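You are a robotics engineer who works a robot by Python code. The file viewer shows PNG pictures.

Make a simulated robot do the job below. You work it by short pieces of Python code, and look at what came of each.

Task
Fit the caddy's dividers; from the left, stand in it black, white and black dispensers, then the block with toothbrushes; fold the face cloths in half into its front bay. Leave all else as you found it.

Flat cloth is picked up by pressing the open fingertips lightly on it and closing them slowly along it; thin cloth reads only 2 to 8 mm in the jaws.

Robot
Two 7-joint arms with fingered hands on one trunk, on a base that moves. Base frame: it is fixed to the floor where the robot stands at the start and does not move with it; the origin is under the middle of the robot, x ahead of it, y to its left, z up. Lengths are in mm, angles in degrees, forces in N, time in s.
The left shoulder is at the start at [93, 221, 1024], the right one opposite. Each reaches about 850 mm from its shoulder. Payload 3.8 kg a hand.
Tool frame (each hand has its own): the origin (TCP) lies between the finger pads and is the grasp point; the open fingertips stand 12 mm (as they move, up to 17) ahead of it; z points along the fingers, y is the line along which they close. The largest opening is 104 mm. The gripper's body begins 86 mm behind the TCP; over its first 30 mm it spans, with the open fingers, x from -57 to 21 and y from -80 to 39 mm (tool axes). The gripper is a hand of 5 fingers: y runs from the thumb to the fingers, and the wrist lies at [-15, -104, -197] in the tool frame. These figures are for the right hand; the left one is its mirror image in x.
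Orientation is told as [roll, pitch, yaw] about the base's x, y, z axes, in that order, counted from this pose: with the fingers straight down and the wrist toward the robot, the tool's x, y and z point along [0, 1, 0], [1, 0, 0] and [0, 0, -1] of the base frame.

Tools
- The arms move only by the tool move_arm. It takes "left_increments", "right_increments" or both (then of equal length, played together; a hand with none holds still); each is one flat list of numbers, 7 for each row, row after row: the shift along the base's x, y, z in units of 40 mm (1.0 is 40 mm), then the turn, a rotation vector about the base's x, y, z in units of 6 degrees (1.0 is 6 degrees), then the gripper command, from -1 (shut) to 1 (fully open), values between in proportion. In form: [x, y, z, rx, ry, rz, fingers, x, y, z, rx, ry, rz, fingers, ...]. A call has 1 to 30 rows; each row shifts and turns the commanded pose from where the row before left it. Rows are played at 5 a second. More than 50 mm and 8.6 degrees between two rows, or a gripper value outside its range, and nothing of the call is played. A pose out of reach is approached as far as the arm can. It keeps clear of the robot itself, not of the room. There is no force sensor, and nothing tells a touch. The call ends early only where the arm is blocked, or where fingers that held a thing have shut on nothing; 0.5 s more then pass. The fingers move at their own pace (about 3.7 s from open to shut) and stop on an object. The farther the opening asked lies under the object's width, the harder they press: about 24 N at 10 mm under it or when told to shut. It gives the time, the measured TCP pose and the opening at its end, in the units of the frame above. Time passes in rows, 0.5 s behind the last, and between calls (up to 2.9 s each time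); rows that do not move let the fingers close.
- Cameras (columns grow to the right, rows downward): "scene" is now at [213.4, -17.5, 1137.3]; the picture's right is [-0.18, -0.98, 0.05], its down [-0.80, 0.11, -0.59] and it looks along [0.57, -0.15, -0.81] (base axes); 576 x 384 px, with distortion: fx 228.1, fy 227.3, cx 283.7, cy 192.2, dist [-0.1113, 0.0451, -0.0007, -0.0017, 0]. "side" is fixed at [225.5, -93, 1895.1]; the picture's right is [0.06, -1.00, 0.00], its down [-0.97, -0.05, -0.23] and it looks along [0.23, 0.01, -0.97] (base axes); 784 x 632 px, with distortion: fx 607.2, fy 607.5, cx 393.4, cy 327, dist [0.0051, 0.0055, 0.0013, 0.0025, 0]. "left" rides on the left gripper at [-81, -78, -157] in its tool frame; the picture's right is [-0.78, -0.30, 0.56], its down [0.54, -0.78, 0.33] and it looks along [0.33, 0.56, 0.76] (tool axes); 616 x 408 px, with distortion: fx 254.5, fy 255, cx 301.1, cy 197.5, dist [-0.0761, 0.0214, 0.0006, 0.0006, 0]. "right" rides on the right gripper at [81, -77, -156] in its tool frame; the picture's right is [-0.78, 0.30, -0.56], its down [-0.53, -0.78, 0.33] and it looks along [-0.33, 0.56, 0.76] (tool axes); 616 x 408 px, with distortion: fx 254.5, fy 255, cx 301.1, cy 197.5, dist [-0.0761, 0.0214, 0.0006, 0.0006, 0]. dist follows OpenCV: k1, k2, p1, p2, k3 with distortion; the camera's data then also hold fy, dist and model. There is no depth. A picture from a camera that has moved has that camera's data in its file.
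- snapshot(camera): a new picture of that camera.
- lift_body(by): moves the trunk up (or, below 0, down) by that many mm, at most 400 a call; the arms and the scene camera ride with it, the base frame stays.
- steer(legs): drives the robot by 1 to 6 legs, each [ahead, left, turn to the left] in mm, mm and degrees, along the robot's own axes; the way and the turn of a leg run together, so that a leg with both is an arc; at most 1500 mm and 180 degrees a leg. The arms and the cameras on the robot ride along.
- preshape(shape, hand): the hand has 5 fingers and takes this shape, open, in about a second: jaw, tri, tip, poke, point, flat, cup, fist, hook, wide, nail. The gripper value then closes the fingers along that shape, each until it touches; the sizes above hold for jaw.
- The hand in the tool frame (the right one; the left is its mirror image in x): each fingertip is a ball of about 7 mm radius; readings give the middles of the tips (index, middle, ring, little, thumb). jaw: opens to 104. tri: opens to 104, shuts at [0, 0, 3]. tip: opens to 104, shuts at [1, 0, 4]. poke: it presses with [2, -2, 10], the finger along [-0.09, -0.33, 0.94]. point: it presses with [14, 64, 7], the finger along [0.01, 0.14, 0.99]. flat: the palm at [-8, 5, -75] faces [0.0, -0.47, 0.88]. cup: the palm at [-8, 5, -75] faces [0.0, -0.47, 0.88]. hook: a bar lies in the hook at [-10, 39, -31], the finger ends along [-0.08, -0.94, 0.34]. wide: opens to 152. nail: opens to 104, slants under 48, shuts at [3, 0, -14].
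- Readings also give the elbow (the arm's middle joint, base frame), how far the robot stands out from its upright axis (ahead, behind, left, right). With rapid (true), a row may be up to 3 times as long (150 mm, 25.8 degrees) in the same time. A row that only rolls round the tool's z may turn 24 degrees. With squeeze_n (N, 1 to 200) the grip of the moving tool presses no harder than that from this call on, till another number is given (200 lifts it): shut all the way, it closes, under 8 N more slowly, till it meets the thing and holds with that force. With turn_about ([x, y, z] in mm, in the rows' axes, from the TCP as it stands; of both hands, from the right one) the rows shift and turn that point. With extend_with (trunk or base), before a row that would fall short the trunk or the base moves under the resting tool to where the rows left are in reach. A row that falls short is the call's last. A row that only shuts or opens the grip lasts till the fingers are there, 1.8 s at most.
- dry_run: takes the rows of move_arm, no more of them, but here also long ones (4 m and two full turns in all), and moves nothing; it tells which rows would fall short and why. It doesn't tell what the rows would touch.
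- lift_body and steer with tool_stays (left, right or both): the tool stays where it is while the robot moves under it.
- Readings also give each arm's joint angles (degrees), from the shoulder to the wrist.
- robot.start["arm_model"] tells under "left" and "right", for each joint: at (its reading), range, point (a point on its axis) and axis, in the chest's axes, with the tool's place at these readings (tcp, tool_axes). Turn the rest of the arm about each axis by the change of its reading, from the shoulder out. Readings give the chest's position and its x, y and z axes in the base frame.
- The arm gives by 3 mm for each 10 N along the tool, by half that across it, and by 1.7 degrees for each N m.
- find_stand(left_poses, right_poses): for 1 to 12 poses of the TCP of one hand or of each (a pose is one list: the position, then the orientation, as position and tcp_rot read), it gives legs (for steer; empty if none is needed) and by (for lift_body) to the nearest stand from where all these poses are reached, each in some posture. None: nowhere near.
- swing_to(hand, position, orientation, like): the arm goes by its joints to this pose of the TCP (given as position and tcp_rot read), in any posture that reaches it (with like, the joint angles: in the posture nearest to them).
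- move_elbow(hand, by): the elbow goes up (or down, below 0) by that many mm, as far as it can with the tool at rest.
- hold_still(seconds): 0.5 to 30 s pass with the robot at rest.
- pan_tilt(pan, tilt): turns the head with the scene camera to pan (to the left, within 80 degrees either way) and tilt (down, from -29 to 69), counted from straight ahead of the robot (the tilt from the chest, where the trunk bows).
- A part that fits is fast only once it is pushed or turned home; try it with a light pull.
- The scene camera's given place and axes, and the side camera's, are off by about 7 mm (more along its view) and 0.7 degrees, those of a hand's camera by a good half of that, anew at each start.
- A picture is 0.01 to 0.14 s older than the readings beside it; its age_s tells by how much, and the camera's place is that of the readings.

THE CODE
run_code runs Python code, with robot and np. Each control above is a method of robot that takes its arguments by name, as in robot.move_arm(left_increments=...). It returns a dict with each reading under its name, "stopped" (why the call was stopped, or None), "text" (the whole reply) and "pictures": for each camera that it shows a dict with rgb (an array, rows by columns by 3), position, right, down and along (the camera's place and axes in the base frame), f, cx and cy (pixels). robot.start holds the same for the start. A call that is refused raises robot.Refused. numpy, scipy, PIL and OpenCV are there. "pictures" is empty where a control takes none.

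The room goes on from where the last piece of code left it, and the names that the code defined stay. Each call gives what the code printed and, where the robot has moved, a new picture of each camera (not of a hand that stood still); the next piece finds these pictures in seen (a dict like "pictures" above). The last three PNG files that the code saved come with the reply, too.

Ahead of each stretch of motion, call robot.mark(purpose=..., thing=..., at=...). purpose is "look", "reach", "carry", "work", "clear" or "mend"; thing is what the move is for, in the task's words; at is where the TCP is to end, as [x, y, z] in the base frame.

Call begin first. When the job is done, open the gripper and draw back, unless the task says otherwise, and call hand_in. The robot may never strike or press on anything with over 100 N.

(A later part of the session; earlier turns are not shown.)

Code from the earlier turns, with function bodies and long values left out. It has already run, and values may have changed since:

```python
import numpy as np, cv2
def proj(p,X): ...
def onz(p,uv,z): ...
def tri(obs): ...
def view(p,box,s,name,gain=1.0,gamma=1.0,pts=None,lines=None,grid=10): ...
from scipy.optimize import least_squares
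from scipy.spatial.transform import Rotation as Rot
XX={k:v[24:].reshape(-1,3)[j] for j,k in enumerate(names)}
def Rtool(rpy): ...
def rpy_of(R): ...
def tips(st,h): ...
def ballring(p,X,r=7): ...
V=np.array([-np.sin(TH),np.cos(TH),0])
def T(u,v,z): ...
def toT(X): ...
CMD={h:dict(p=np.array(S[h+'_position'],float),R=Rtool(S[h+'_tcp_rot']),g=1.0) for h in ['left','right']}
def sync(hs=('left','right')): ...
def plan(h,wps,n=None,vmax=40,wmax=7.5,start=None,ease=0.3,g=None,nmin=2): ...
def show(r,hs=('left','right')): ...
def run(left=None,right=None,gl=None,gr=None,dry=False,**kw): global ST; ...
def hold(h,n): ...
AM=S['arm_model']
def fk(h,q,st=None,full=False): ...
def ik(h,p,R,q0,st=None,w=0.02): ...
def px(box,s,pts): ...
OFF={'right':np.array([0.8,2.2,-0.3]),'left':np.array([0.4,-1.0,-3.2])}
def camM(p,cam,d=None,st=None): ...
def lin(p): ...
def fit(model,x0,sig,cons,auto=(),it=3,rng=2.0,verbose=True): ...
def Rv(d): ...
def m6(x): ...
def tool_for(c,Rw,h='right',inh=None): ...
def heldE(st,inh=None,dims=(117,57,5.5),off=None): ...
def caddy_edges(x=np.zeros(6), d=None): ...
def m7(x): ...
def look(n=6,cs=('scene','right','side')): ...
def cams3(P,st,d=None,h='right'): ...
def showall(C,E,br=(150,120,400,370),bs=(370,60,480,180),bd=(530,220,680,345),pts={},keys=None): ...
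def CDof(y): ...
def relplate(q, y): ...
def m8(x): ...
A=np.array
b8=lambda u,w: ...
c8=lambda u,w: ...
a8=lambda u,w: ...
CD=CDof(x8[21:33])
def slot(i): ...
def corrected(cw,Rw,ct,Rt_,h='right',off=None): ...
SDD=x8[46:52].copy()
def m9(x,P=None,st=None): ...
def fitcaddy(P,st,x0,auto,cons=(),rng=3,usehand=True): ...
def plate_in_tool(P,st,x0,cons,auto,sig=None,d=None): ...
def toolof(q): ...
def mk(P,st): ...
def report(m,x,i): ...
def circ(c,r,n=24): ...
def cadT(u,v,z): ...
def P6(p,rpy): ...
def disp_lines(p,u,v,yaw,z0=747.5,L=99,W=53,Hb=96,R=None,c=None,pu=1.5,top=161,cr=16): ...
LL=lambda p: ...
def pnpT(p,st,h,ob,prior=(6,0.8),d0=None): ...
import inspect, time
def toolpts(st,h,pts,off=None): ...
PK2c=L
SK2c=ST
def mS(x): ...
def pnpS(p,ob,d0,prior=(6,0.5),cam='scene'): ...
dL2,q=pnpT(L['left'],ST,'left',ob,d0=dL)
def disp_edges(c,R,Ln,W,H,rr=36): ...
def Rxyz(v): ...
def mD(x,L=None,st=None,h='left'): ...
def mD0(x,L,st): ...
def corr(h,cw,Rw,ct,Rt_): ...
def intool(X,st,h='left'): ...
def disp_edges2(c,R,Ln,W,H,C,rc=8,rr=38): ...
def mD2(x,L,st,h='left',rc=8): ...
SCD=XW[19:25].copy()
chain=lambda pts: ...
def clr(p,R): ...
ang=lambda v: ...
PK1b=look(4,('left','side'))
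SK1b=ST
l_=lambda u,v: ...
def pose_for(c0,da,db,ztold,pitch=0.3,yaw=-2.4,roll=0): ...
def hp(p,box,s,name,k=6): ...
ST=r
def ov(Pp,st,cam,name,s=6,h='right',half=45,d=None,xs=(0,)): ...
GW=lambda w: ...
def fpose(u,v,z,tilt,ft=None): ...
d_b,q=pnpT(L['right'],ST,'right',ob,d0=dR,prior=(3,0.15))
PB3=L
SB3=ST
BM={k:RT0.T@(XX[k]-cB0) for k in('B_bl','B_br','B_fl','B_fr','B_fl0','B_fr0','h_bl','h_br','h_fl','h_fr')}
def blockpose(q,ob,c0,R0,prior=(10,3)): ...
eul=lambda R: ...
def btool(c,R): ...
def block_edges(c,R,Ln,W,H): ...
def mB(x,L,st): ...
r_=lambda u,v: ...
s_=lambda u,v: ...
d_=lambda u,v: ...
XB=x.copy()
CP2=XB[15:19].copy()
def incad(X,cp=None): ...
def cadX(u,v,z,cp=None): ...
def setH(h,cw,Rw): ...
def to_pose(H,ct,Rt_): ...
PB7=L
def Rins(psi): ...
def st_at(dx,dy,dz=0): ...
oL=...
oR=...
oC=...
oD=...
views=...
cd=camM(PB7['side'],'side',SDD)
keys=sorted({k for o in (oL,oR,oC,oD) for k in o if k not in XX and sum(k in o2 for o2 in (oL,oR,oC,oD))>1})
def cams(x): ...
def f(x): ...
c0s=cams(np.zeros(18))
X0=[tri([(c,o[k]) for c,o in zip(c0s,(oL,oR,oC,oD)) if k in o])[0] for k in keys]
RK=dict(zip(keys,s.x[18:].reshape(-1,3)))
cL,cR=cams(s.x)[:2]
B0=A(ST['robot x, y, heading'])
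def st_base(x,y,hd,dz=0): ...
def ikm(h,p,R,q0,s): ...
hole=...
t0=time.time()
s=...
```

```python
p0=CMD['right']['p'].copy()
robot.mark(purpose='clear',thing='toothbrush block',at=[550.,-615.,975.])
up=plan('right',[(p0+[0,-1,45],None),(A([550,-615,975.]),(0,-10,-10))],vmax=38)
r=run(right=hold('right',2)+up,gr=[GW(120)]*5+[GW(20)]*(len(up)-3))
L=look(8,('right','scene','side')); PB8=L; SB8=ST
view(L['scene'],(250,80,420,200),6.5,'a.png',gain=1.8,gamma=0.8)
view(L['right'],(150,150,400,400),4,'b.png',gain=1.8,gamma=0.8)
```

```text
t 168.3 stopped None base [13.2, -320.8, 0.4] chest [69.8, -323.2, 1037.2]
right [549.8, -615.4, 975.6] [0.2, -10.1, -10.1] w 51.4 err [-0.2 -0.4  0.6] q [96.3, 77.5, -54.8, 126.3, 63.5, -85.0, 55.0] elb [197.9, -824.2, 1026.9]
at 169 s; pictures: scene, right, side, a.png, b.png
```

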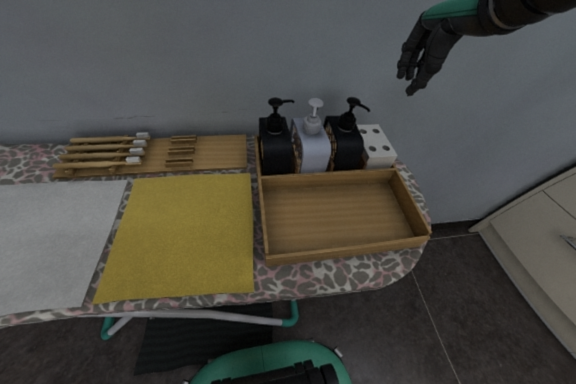

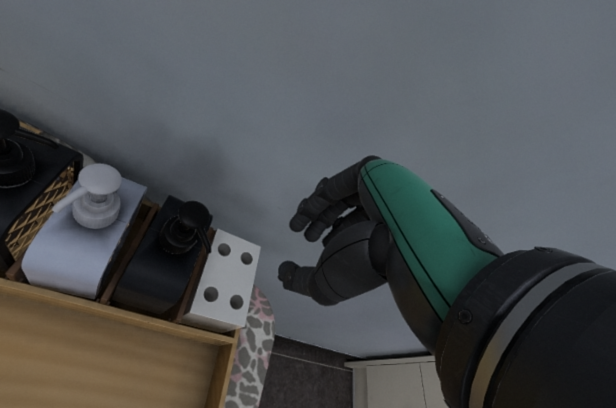

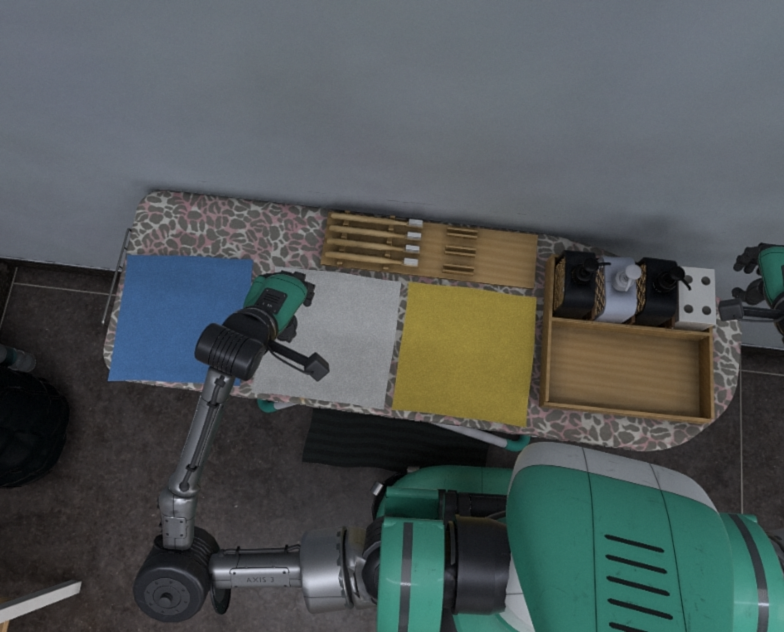

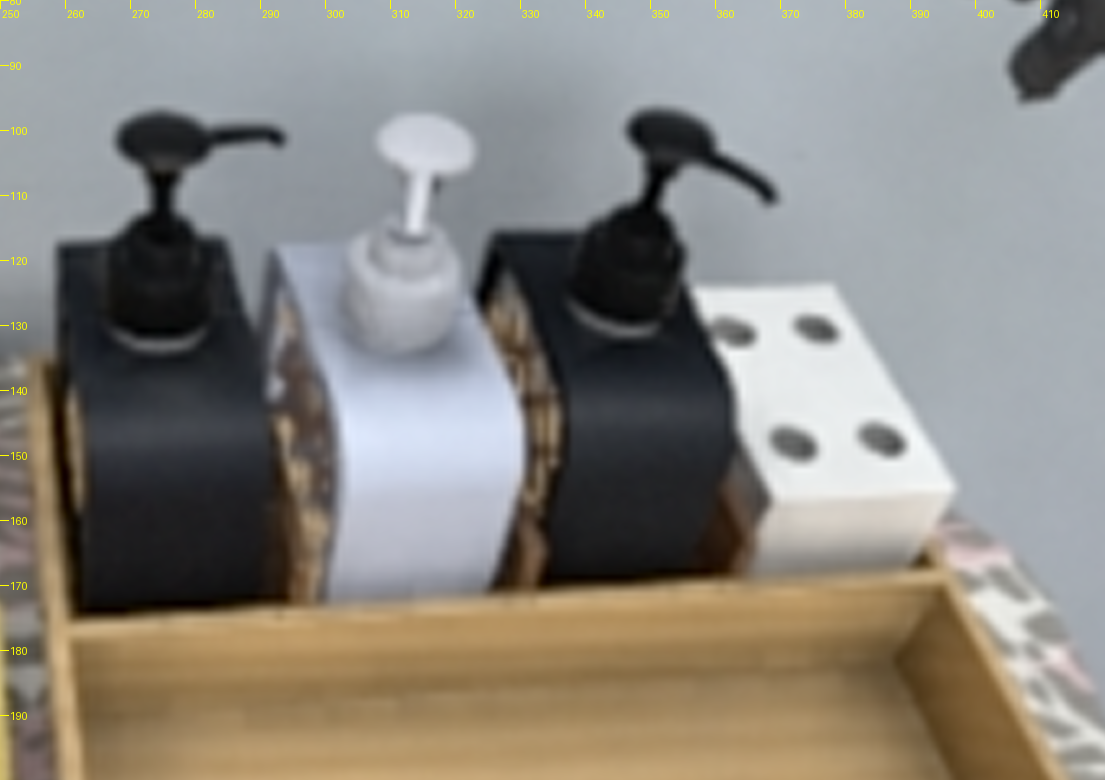

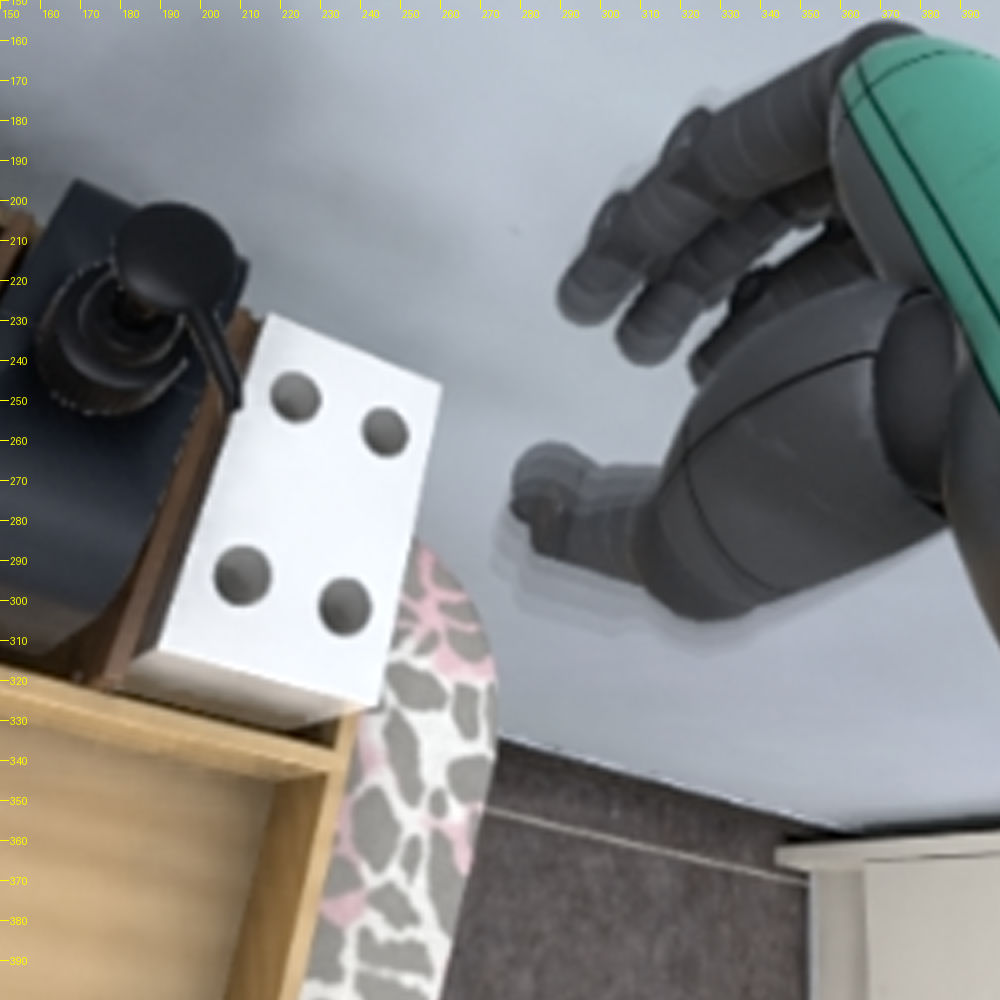

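```python
r_=lambda u,v:(150+u/4,150+v/4); s_=lambda u,v:(250+u/6.5,80+v/6.5)
cons=[('r',('tl',0),r_(268,313)),('r',('tl',1),r_(157,649)),('r',('tf',1),r_(376,706)),('r',('tb',1),r_(442,386)),('r',('hb',0),r_(296,397)),('r',('hb',1),r_(385,431)),('r',('hf',0),r_(242,575)),('r',('hf',1),r_(345,606)),
 ('s',('tl',1),s_(772,499)),('s',('tf',1),s_(957,488)),('s',('tb',1),s_(833,285)),('s',('hb',0),s_(732,332)),('s',('hb',1),s_(816,329)),('s',('hf',0),s_(793,444)),('s',('hf',1),s_(882,439)),
 ('r',('mid_f',1),r_(329,773)),('s',('mid_f',1),s_(940,590)),('s',('mid_f',0),s_(68,633))]
autoB=[('r','mid_b',0.1,0.2),('r','mid_b',0.55,0.7),('r','mid_b',0.8,0.95),('r','mid_f',0.1,0.95),('r','right_out',0.45,0.7),('r','right_in',0.47,0.7),('s','mid_b',0.05,0.95),
 ('d','left_out',0.05,0.95),('d','left_in',0.5,0.95),('d','mid_b',0.03,0.2),('d','right_out',0.5,0.9),('d','tl',0.5,0.9),('d','tr',0.1,0.9),('d','tb',0.4,0.9),('r','tl',0.4,0.9),('r','tr',0.1,0.9),('r','tb',0.1,0.9),('r','tf',0.1,0.9)]
x0=np.r_[cadX(610.3,-589.3,823),0,0,-2.45,XB[6:9],XB[9:15],CP2,SCD]
sig=[4,3,1,.3,.3,2,.5,.4,.5]+[4,4,3,.6,.6,.6]+[1,1,.01,.3]+[3,3,3,.2,.2,.2]
x,sd,pts=fit(lambda x:mB(x,PB8,SB8),x0,sig,cons,autoB,it=3,rng=1.5)
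print(np.round(x,2).tolist()); XB2=x.copy()
RBK=Rxyz(x[3:6]); hole={k:x[:3]+RBK@BM['h_'+k] for k in('bl','br','fl','fr')}; print(hole)
for k in('B_bl','B_br','B_fl','B_fr','h_bl','h_br','h_fl','h_fr'): XX['n'+k]=x[:3]+RBK@BM[k]
CPOSE=x[15:19].copy(); CP2=CPOSE.copy()
robot.mark(purpose='reach',thing='toothbrush',at=[618.,-25.,780.])
r=robot.steer(legs=[[6,71,9.6]]); ST=r; sync(); show(r)
```

```text
r/mid_b n11 -0.09±0.06; r/mid_b n9 -0.10±0.06; r/mid_f n62 0.17±0.20; r/right_out n16 0.06±0.24; r/right_in n14 -0.09±0.06; s/mid_b n29 0.00±0.35; d/left_out n33 0.12±0.15; d/left_in n16 0.12±0.12; d/mid_b n6 0.02±0.08; d/right_out n13 -0.19±0.27; d/tl n5 0.00±0.04; d/tr n10 -0.01±0.10; d/tb n4 -0.03±0.06; r/tl n11 0.01±0.05; r/tr n16 0.01±0.07; r/tb n9 -0.00±0.09; r/tf n10 0.01±0.05
[571.2, -627.37, 823.32, 0.0, -0.06, -2.0, 104.72, 65.76, 70.05, 3.81, -7.42, -4.97, -0.4, 0.04, -0.51, -5.32, -2.08, -0.0, 1.1, -3.31, -1.46, 0.41, -0.27, -0.27, 0.12]
{'bl': array([ 599.8, -611.9,  823.3]), 'br': array([ 598.8, -644.3,  823.3]), 'fl': array([ 543.2, -610.1,  823.2]), 'fr': array([ 542.4, -642.4,  823.2])}
t 170.5 stopped None base [15.6, -246.6, 10.1] chest [69.0, -242.4, 1037.2]
left [372.1, 207.9, 990.7] [0.2, -0.2, -5.3] w 40.6 err [0. 0. 0.] q [126.7, 102.0, -77.5, 120.9, 99.6, -82.3, 6.0] elb [-14.1, 264.0, 1020.9]
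right [591.7, -449.3, 975.6] [0.2, -10.1, -0.4] w 19.2 err [0. 0. 0.] q [96.3, 77.5, -54.8, 126.3, 63.5, -85.0, 54.9] elb [280.0, -713.8, 1026.9]
at 171 s; pictures: scene, right, left, side
```

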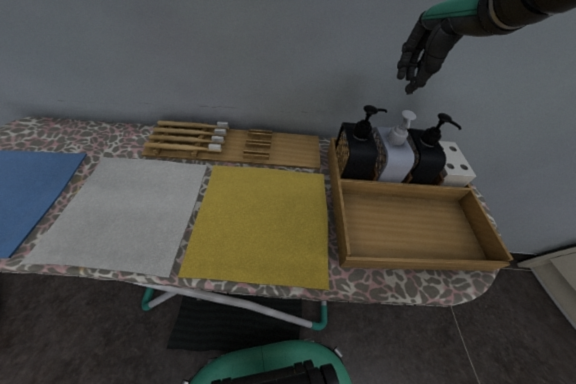

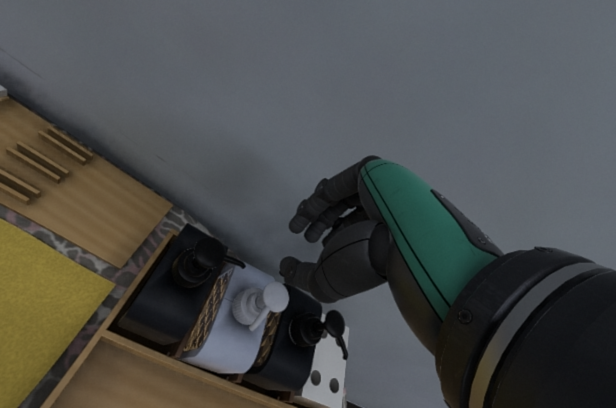

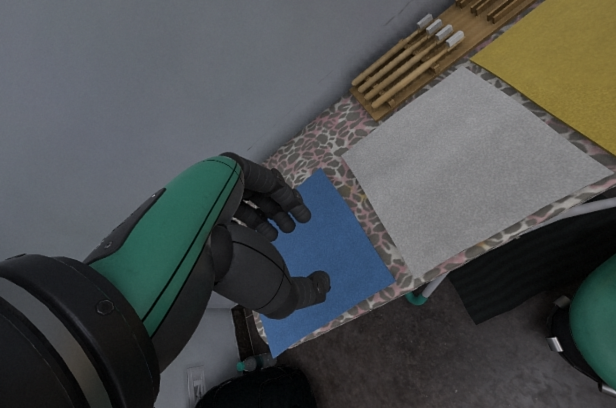

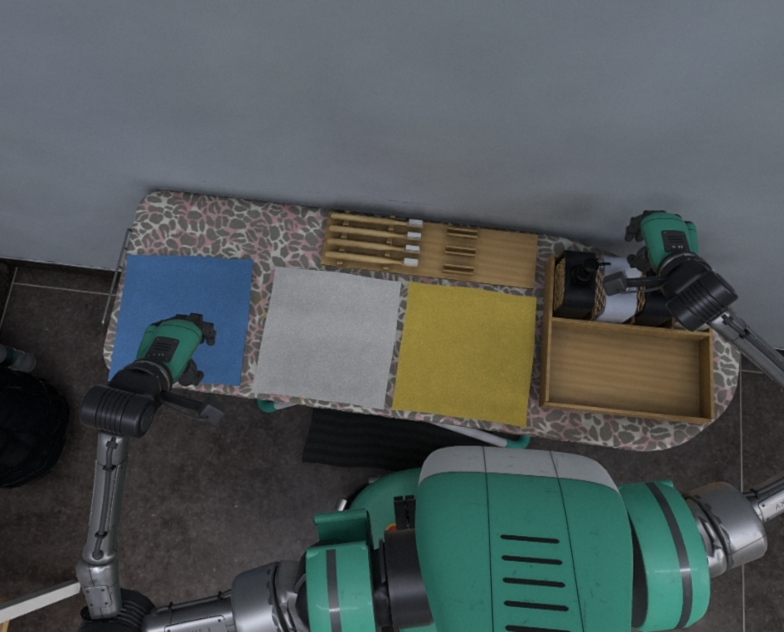

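```python
PT0=look(8,('scene','side','left','right')); ST0=ST
cs=camM(PT0['scene'],'scene',np.zeros(6))
XX.update({'c_bl':cadX(CD['ub']+CD['w'],CD['vl']+CD['w'],CD['zt']),'c_ml':cadX(CD['um']-CD['w'],CD['vl'],CD['zt']),'c_mr':cadX(CD['um']-CD['w'],CD['vr'],CD['zt']),'c_mrf':cadX(CD['um']-CD['w'],CD['vr'],CD['zf'])})
ks=['Y_bl','Y_br','Y_fl','Y_fr','W_br','W_fr','W_bl','L_br','c_bl','c_ml','c_mr','c_mrf','nh_br','nh_fr','nB_fr','nB_br','wA','wD']
view(cs,(70,100,340,300),4.4,'a.png',gain=1.6,pts=proj(cs,[XX[k] for k in ks]))
view(cs,(320,100,520,280),5.8,'b.png',gain=1.6,pts=proj(cs,[XX[k] for k in ks]))
```

```text
at 171 s; pictures: a.png, b.png
```

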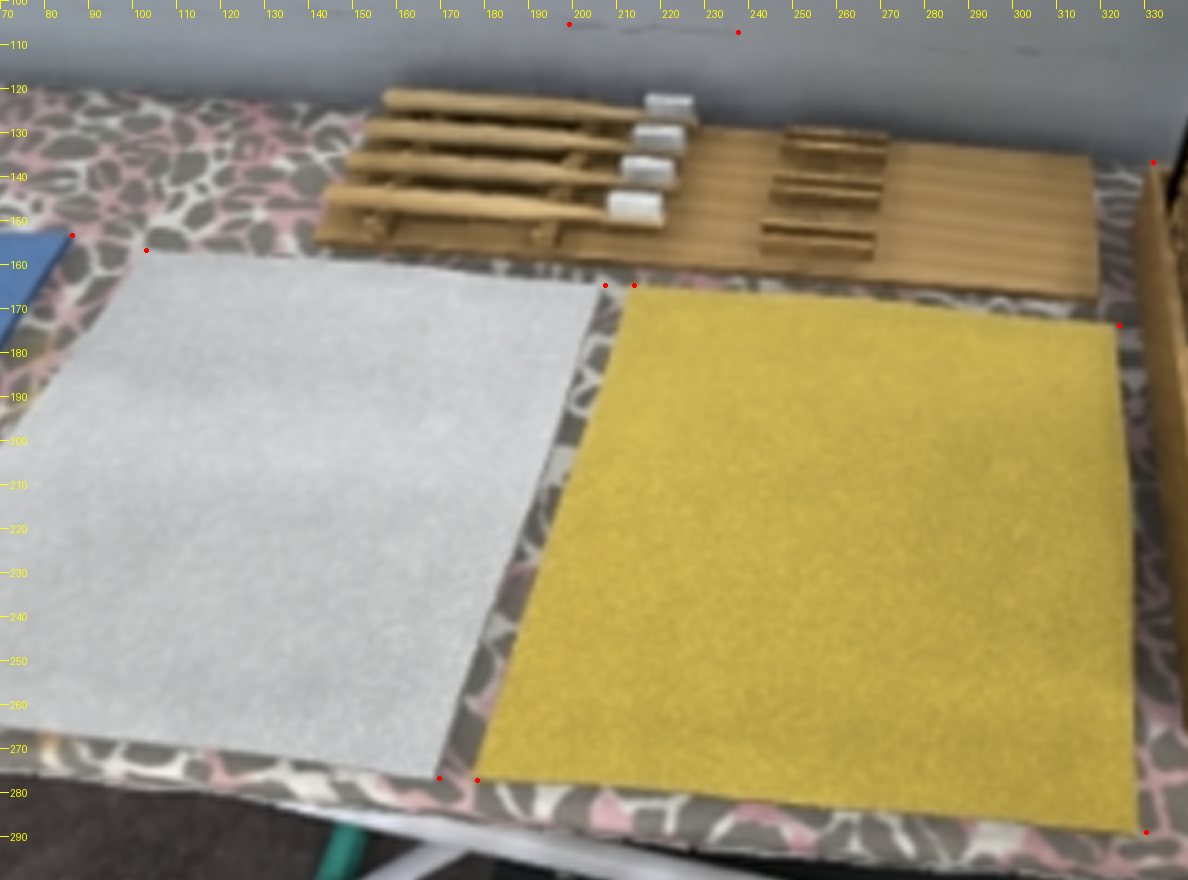

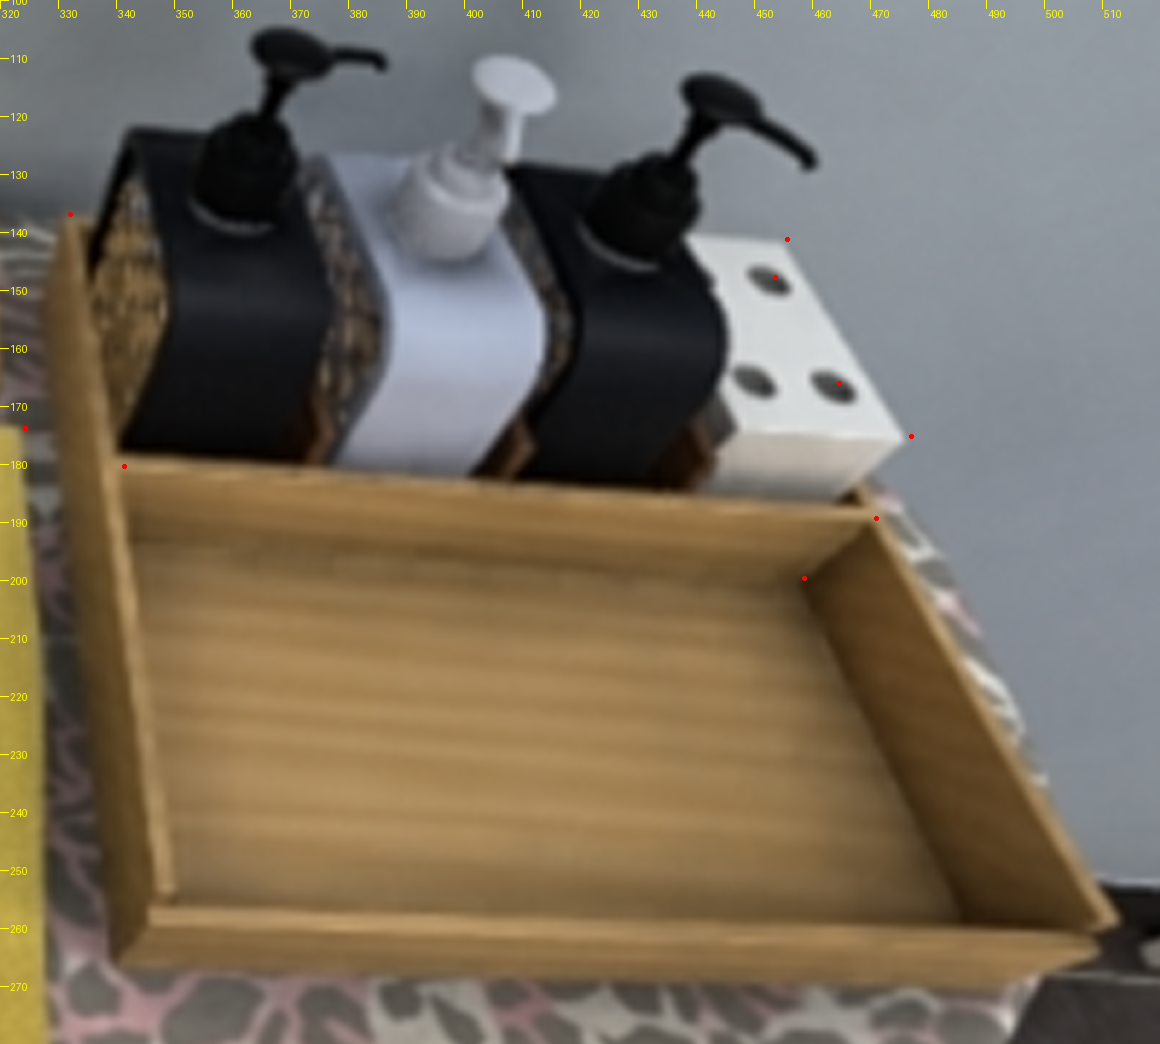

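```python
ob=px((70,100),4.4,{'Y_bl':(628,287),'Y_br':(1116,324),'Y_fl':(473,779),'Y_fr':(1137,833),'W_br':(602,285),'W_fr':(438,779),'W_bl':(140,250),'L_br':(71,232)})
ob.update(px((320,100),5.8,{'c_bl':(64,217),'c_ml':(119,470),'c_mr':(872,520),'c_mrf':(803,582),'nh_br':(769,280),'nh_fr':(833,387),'nh_fl':(754,381),'nB_fr':(906,437),'nB_br':(783,240)}))
SCD,cs=pnpS(PT0['scene'],ob,np.zeros(6),prior=(5,0.3))
OFF['right']=A([4.5,-4,-8.]); DR=Rv([-0.3,0.2,-0.5])
BU={4:624.0,3:650.8,2:678.0,1:705.3}
def bgrasp(i,tilt,back=0,v=7,du=0):
    Rtrue=Rtool((0,-tilt,-3.5)); p=T(BU[i]+du,v,769.6)-(4.3+back)*Rtrue[:,2]
    return p-OFF['right'],DR.T@Rtrue
hv=bgrasp(4,25,40); print(hv[0],rpy_of(hv[1]))
robot.mark(purpose='reach',thing='toothbrush',at=[float(x) for x in bgrasp(4,25)[0]])
p=plan('right',[([575,-300,975],(0,-15,-3)),([575,-90,900],hv[1]),(hv[0],None)],vmax=44,ease=0.25)
print(len(p),np.round([x[0] for x in p]).tolist())
r=run(right=p,dry=True)
def track(h,path,q0,st=None):
    q=A(q0,float); out=[]
    for P_,R_ in path:
        q,e=ik(h,P_,R_,q,st); out.append((q,e,fk(h,q,st,True)[2][3]))
    return out
for q,e,el in track('right',p,ST['right_joint angles'])[::3]: print(np.round(q),round(e,1),np.round(el))
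```

```text
d [0.72, -2.28, 1.32, -0.03, 0.14, 0.08] {'Y_bl': [0.7, -0.3], 'Y_br': [-0.2, 0.4], 'Y_fl': [-0.1, 0.3], 'Y_fr': [0.6, 0.1], 'W_br': [0.0, 0.0], 'W_fr': [-0.7, -0.3], 'W_bl': [0.8, 0.0], 'L_br': [-0.3, 0.5], 'c_bl': [0.2, -0.3], 'c_ml': [-0.2, -0.3], 'c_mr': [-0.2, 0.1], 'c_mrf': [-0.7, -0.3], 'nh_br': [0.2, -0.1], 'nh_fr': [0.1, -0.2], 'nh_fl': [0.1, -0.1], 'nB_fr': [-0.1, 0.3], 'nB_br': [0.0, 0.2]}
[600.1 -26.  817.7] [  0.3 -25.2  -3.1]
15 [[591.0, -444.0, 976.0], [588.0, -426.0, 976.0], [584.0, -398.0, 976.0], [579.0, -358.0, 975.0], [575.0, -316.0, 975.0], [575.0, -274.0, 973.0], [575.0, -231.0, 965.0], [575.0, -188.0, 951.0], [575.0, -147.0, 933.0], [575.0, -110.0, 913.0], [576.0, -79.0, 891.0], [584.0, -53.0, 863.0], [593.0, -38.0, 838.0], [598.0, -29.0, 823.0], [600.0, -26.0, 818.0]]
every row is in reach
right fingertips at the last pose, as now bent (base frame): [[617.0, -20.0, 821.0], [616.0, -37.0, 821.0], [615.0, -54.0, 825.0], [611.0, -68.0, 837.0], [585.0, -25.0, 807.0]]
[ 96.  76. -55. 127.  63. -86.  56.] 0.0 [ 284. -712. 1025.]
[100.  60. -59. 129.  53. -98.  69.] 0.0 [ 351. -662. 1020.]
[ 104.   35.  -70.  121.   39. -107.   81.] 0.0 [ 421. -552. 1021.]
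[ 102.   13.  -82.  106.   26. -107.   90.] 0.0 [ 437. -441. 1007.]
[ 98.  -0. -90.  86.  19. -98.  95.] 0.0 [ 423. -373.  978.]
at 171 s; pictures: scene, side
```

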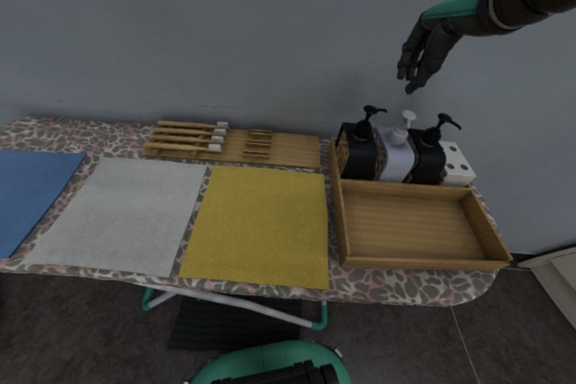

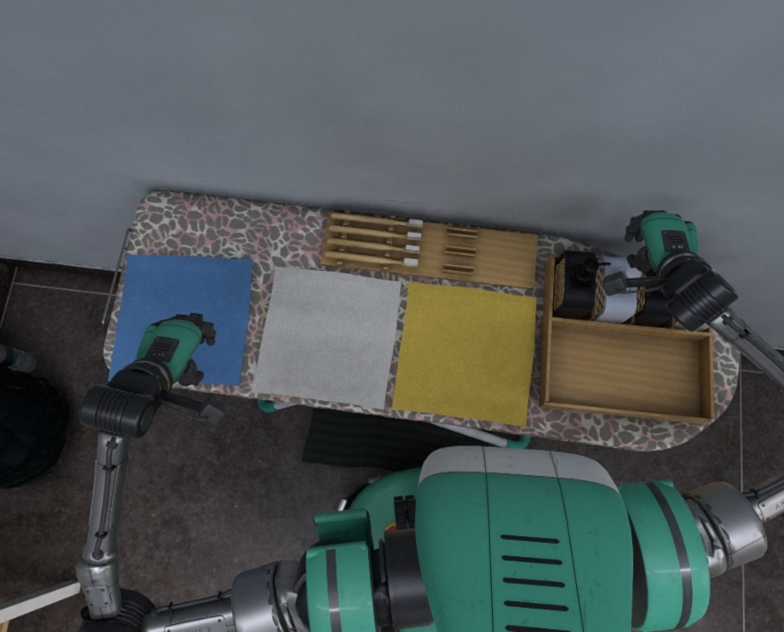

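```python
r=run(right=p,gr=GW(20)); print(r['right_fingertips'])
L=look(6,('right','side','left','scene')); PT1=L; ST1=ST
XX.update({'k'+k:v for k,v in RK.items()})
q=camM(L['right'],'right',np.r_[OFF['right'],-0.3,0.2,-0.5])
ks=['kpl1','kpl2','kpl3','kpl4','kpr1','kpr2','kpr3','ke1','ke4','kx1','kx2','kx3','kn1','kn2','krfl','W_bl','wA','wD']
view(q,(60,60,400,360),3.3,'a.png',gain=1.7,gamma=0.8,pts=proj(q,[XX[k] for k in ks]))
```

```text
t 174.0 stopped None base [15.6, -246.6, 10.1] chest [69.0, -241.8, 1036.7]
right [600.0, -25.2, 818.0] [0.1, -25.4, -3.1] w 19.2 err [-0.1  0.8  0.3] q [95.9, -3.1, -91.0, 81.2, 17.1, -95.7, 95.4] elb [417.0, -360.0, 968.9]
[[6.0, 17.5, 4.1], [-11.3, 16.3, 4.3], [-28.2, 17.8, -1.0], [-42.4, 19.5, -12.6], [-0.4, -18.0, 3.1]]
at 174 s; pictures: scene, right, side, a.png
```

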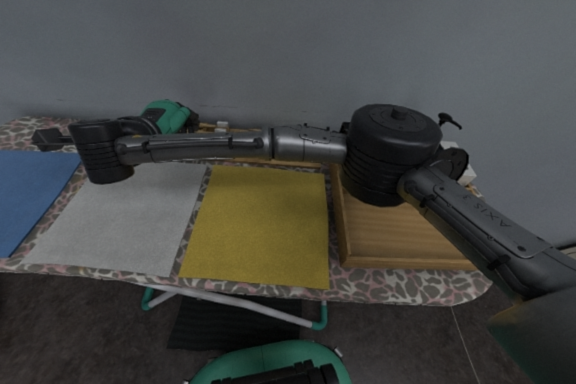

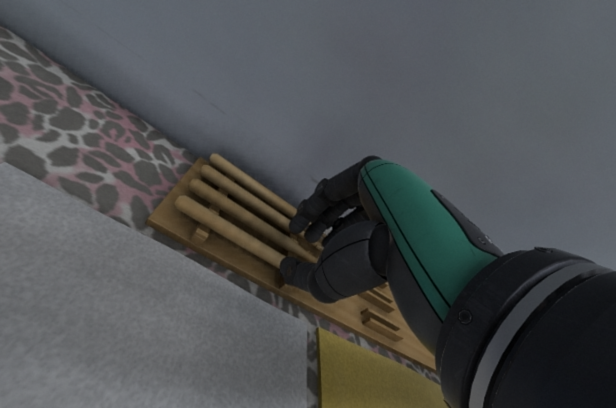

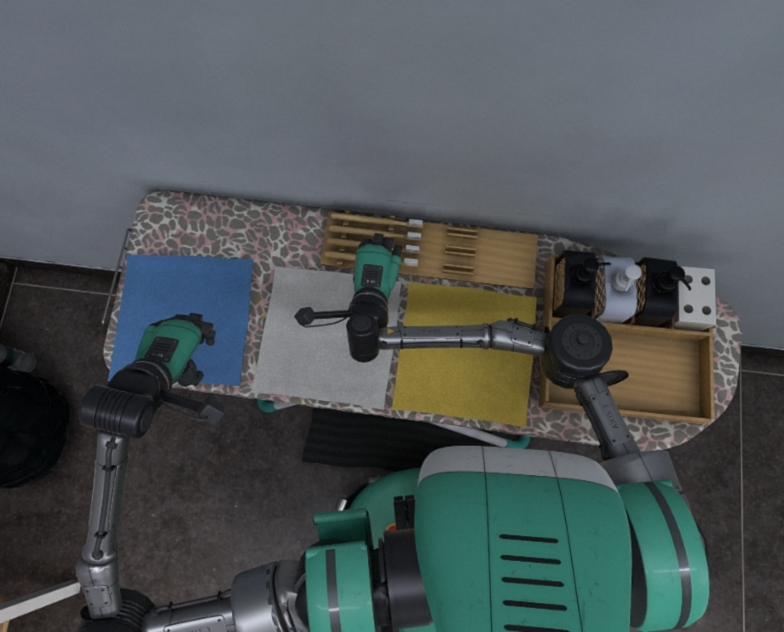

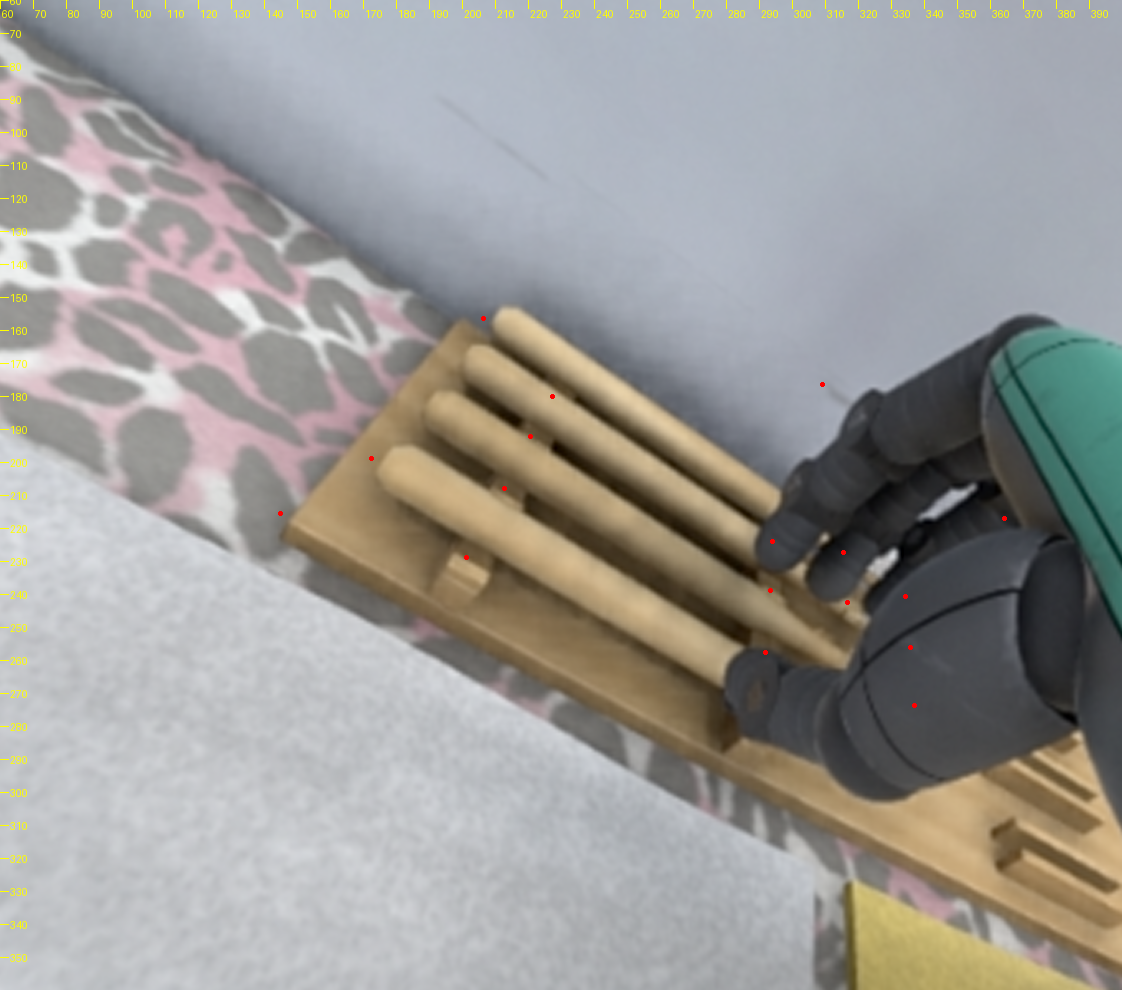

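```python
import time
p=PT1['right']
ob=px((60,60),3.3,dict(krfl=(283,527),ke4=(383,460),ke3=(430,402),ke2=(468,355),ke1=(497,316),kpl4=(462,567),W_br=(813,870),Y_bl=(848,882)))
for k in ob: print(k,np.round(XX[k],1),np.round(ob[k],1),np.round(proj(camM(p,'right',OFF['right'],ST1),XX[k])[0],1))
d,q=pnpT(p,ST1,'right',ob)
ks=[k for k in XX if k[0]=='k' and k!='kbl']+['W_br','Y_bl','W_bl','Y_br']
view(q,(60,60,560,400),2.6,'a.png',gain=1.3,gamma=0.8,pts=proj(q,[XX[k] for k in ks]),lines=[ballring(q,t) for t in tips(ST1,'right')+d[:3]],grid=20)
view(q,(60,60,560,400),2.6,'b.png',gain=1.3,gamma=0.8,grid=20)
print(ST1['right_position'],ST['right_position'])
```

```text
krfl [613.5  76.8 751. ] [145.8 219.7] [145.7 215.8]
ke4 [630.8  66.7 763.8] [176.1 199.4] [173.1 199.1]
ke3 [660.3  65.8 758.4] [190.3 181.8] [184.3 184.6]
ke2 [691.1  64.  753.9] [201.8 167.6] [194.9 172.4]
ke1 [715.4  62.  762.1] [210.6 155.8] [207.2 157.3]
kpl4 [612.8  36.4 767.4] [200.  231.8] [201.5 229.2]
W_br [586.5 -85.7 748.9] [306.4 323.6] [304.7 322. ]
Y_bl [ 586.9 -100.6  748.8] [317.  327.3] [316.6 326.7]
d [9.66, -2.36, -8.9, 0.0, 4.18, -0.24] {'krfl': [1.7, -2.7], 'ke4': [-1.1, 0.4], 'ke3': [-3.1, 1.4], 'ke2': [-3.3, 1.7], 'ke1': [0.8, -2.5], 'kpl4': [3.2, -0.5], 'W_br': [-0.7, -0.3], 'Y_bl': [0.6, 0.7]}
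[600.0, -25.2, 818.0] [600.0, -25.2, 818.0]
at 174 s; pictures: a.png, b.png
```

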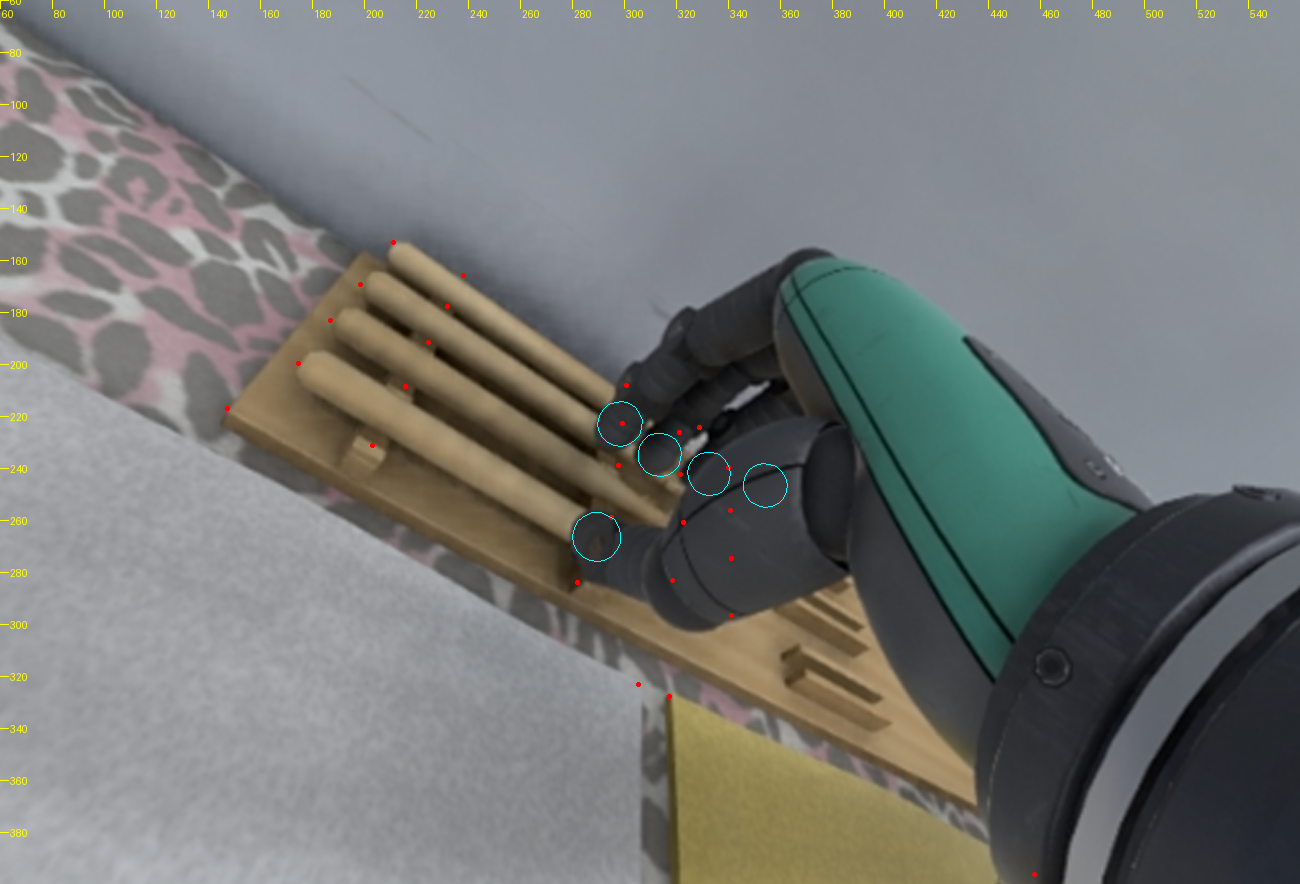

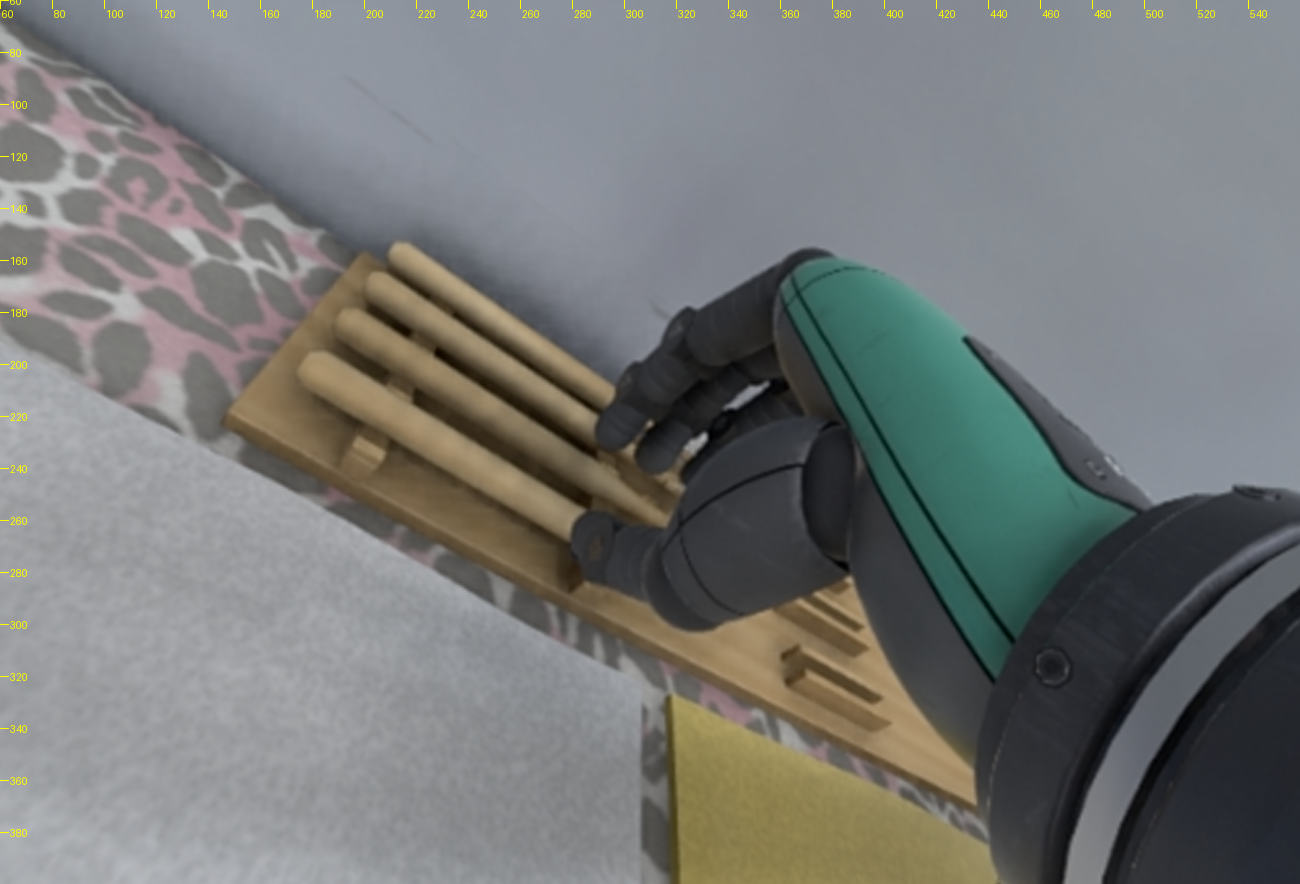

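```python
def blines(q,r=5.5,v0=105,v1=-40,z=769.5,idx=(1,2,3,4)):
    L=[]
    for i in idx:
        a=T(BU[i],v0,z); b=T(BU[i],v1,z)
        P_=A([a+(b-a)*t for t in np.linspace(0,1,12)])
        n=np.cross(V,P_[0]-q['position']); n/=np.linalg.norm(n)
        L+= [proj(q,P_+r*n),proj(q,P_-r*n)]
    return L
q=camM(PT1['right'],'right',np.r_[OFF['right'],-0.3,0.2,-0.5],ST1)
view(q,(130,130,400,350),4.5,'a.png',gain=1.3,gamma=0.8,pts=proj(q,[XX[k] for k in ['W_br','Y_bl','krfl']]),lines=blines(q),grid=20)
print(PT1.keys(),SCD,SDD)
qs=camM(PT1['scene'],'scene',SCD)
c=proj(qs,T(660,10,770))[0];print(c)
view(qs,(int(c[0]-60),int(c[1]-45),int(c[0]+60),int(c[1]+45)),9,'b.png',gain=1.3,gamma=0.8,lines=blines(qs),pts=proj(qs,[XX[k] for k in ['W_br','Y_bl','krfl']]))
qd=camM(PT1['side'],'side',SDD)
c=proj(qd,T(660,10,770))[0];print(c)
view(qd,(int(c[0]-70),int(c[1]-50),int(c[0]+70),int(c[1]+50)),8,'c.png',gain=1.3,gamma=0.8,lines=blines(qd),pts=proj(qd,[XX[k] for k in ['W_br','Y_bl','krfl']]))
```

```text
dict_keys(['right', 'side', 'left', 'scene']) [ 0.7 -2.3  1.3 -0.   0.1  0.1] [ 1.1 -0.7 -1.3 -0.  -0.   0. ]
[188.2 135.6]
[374.6 241.6]
at 174 s; pictures: a.png, b.png, c.png
```

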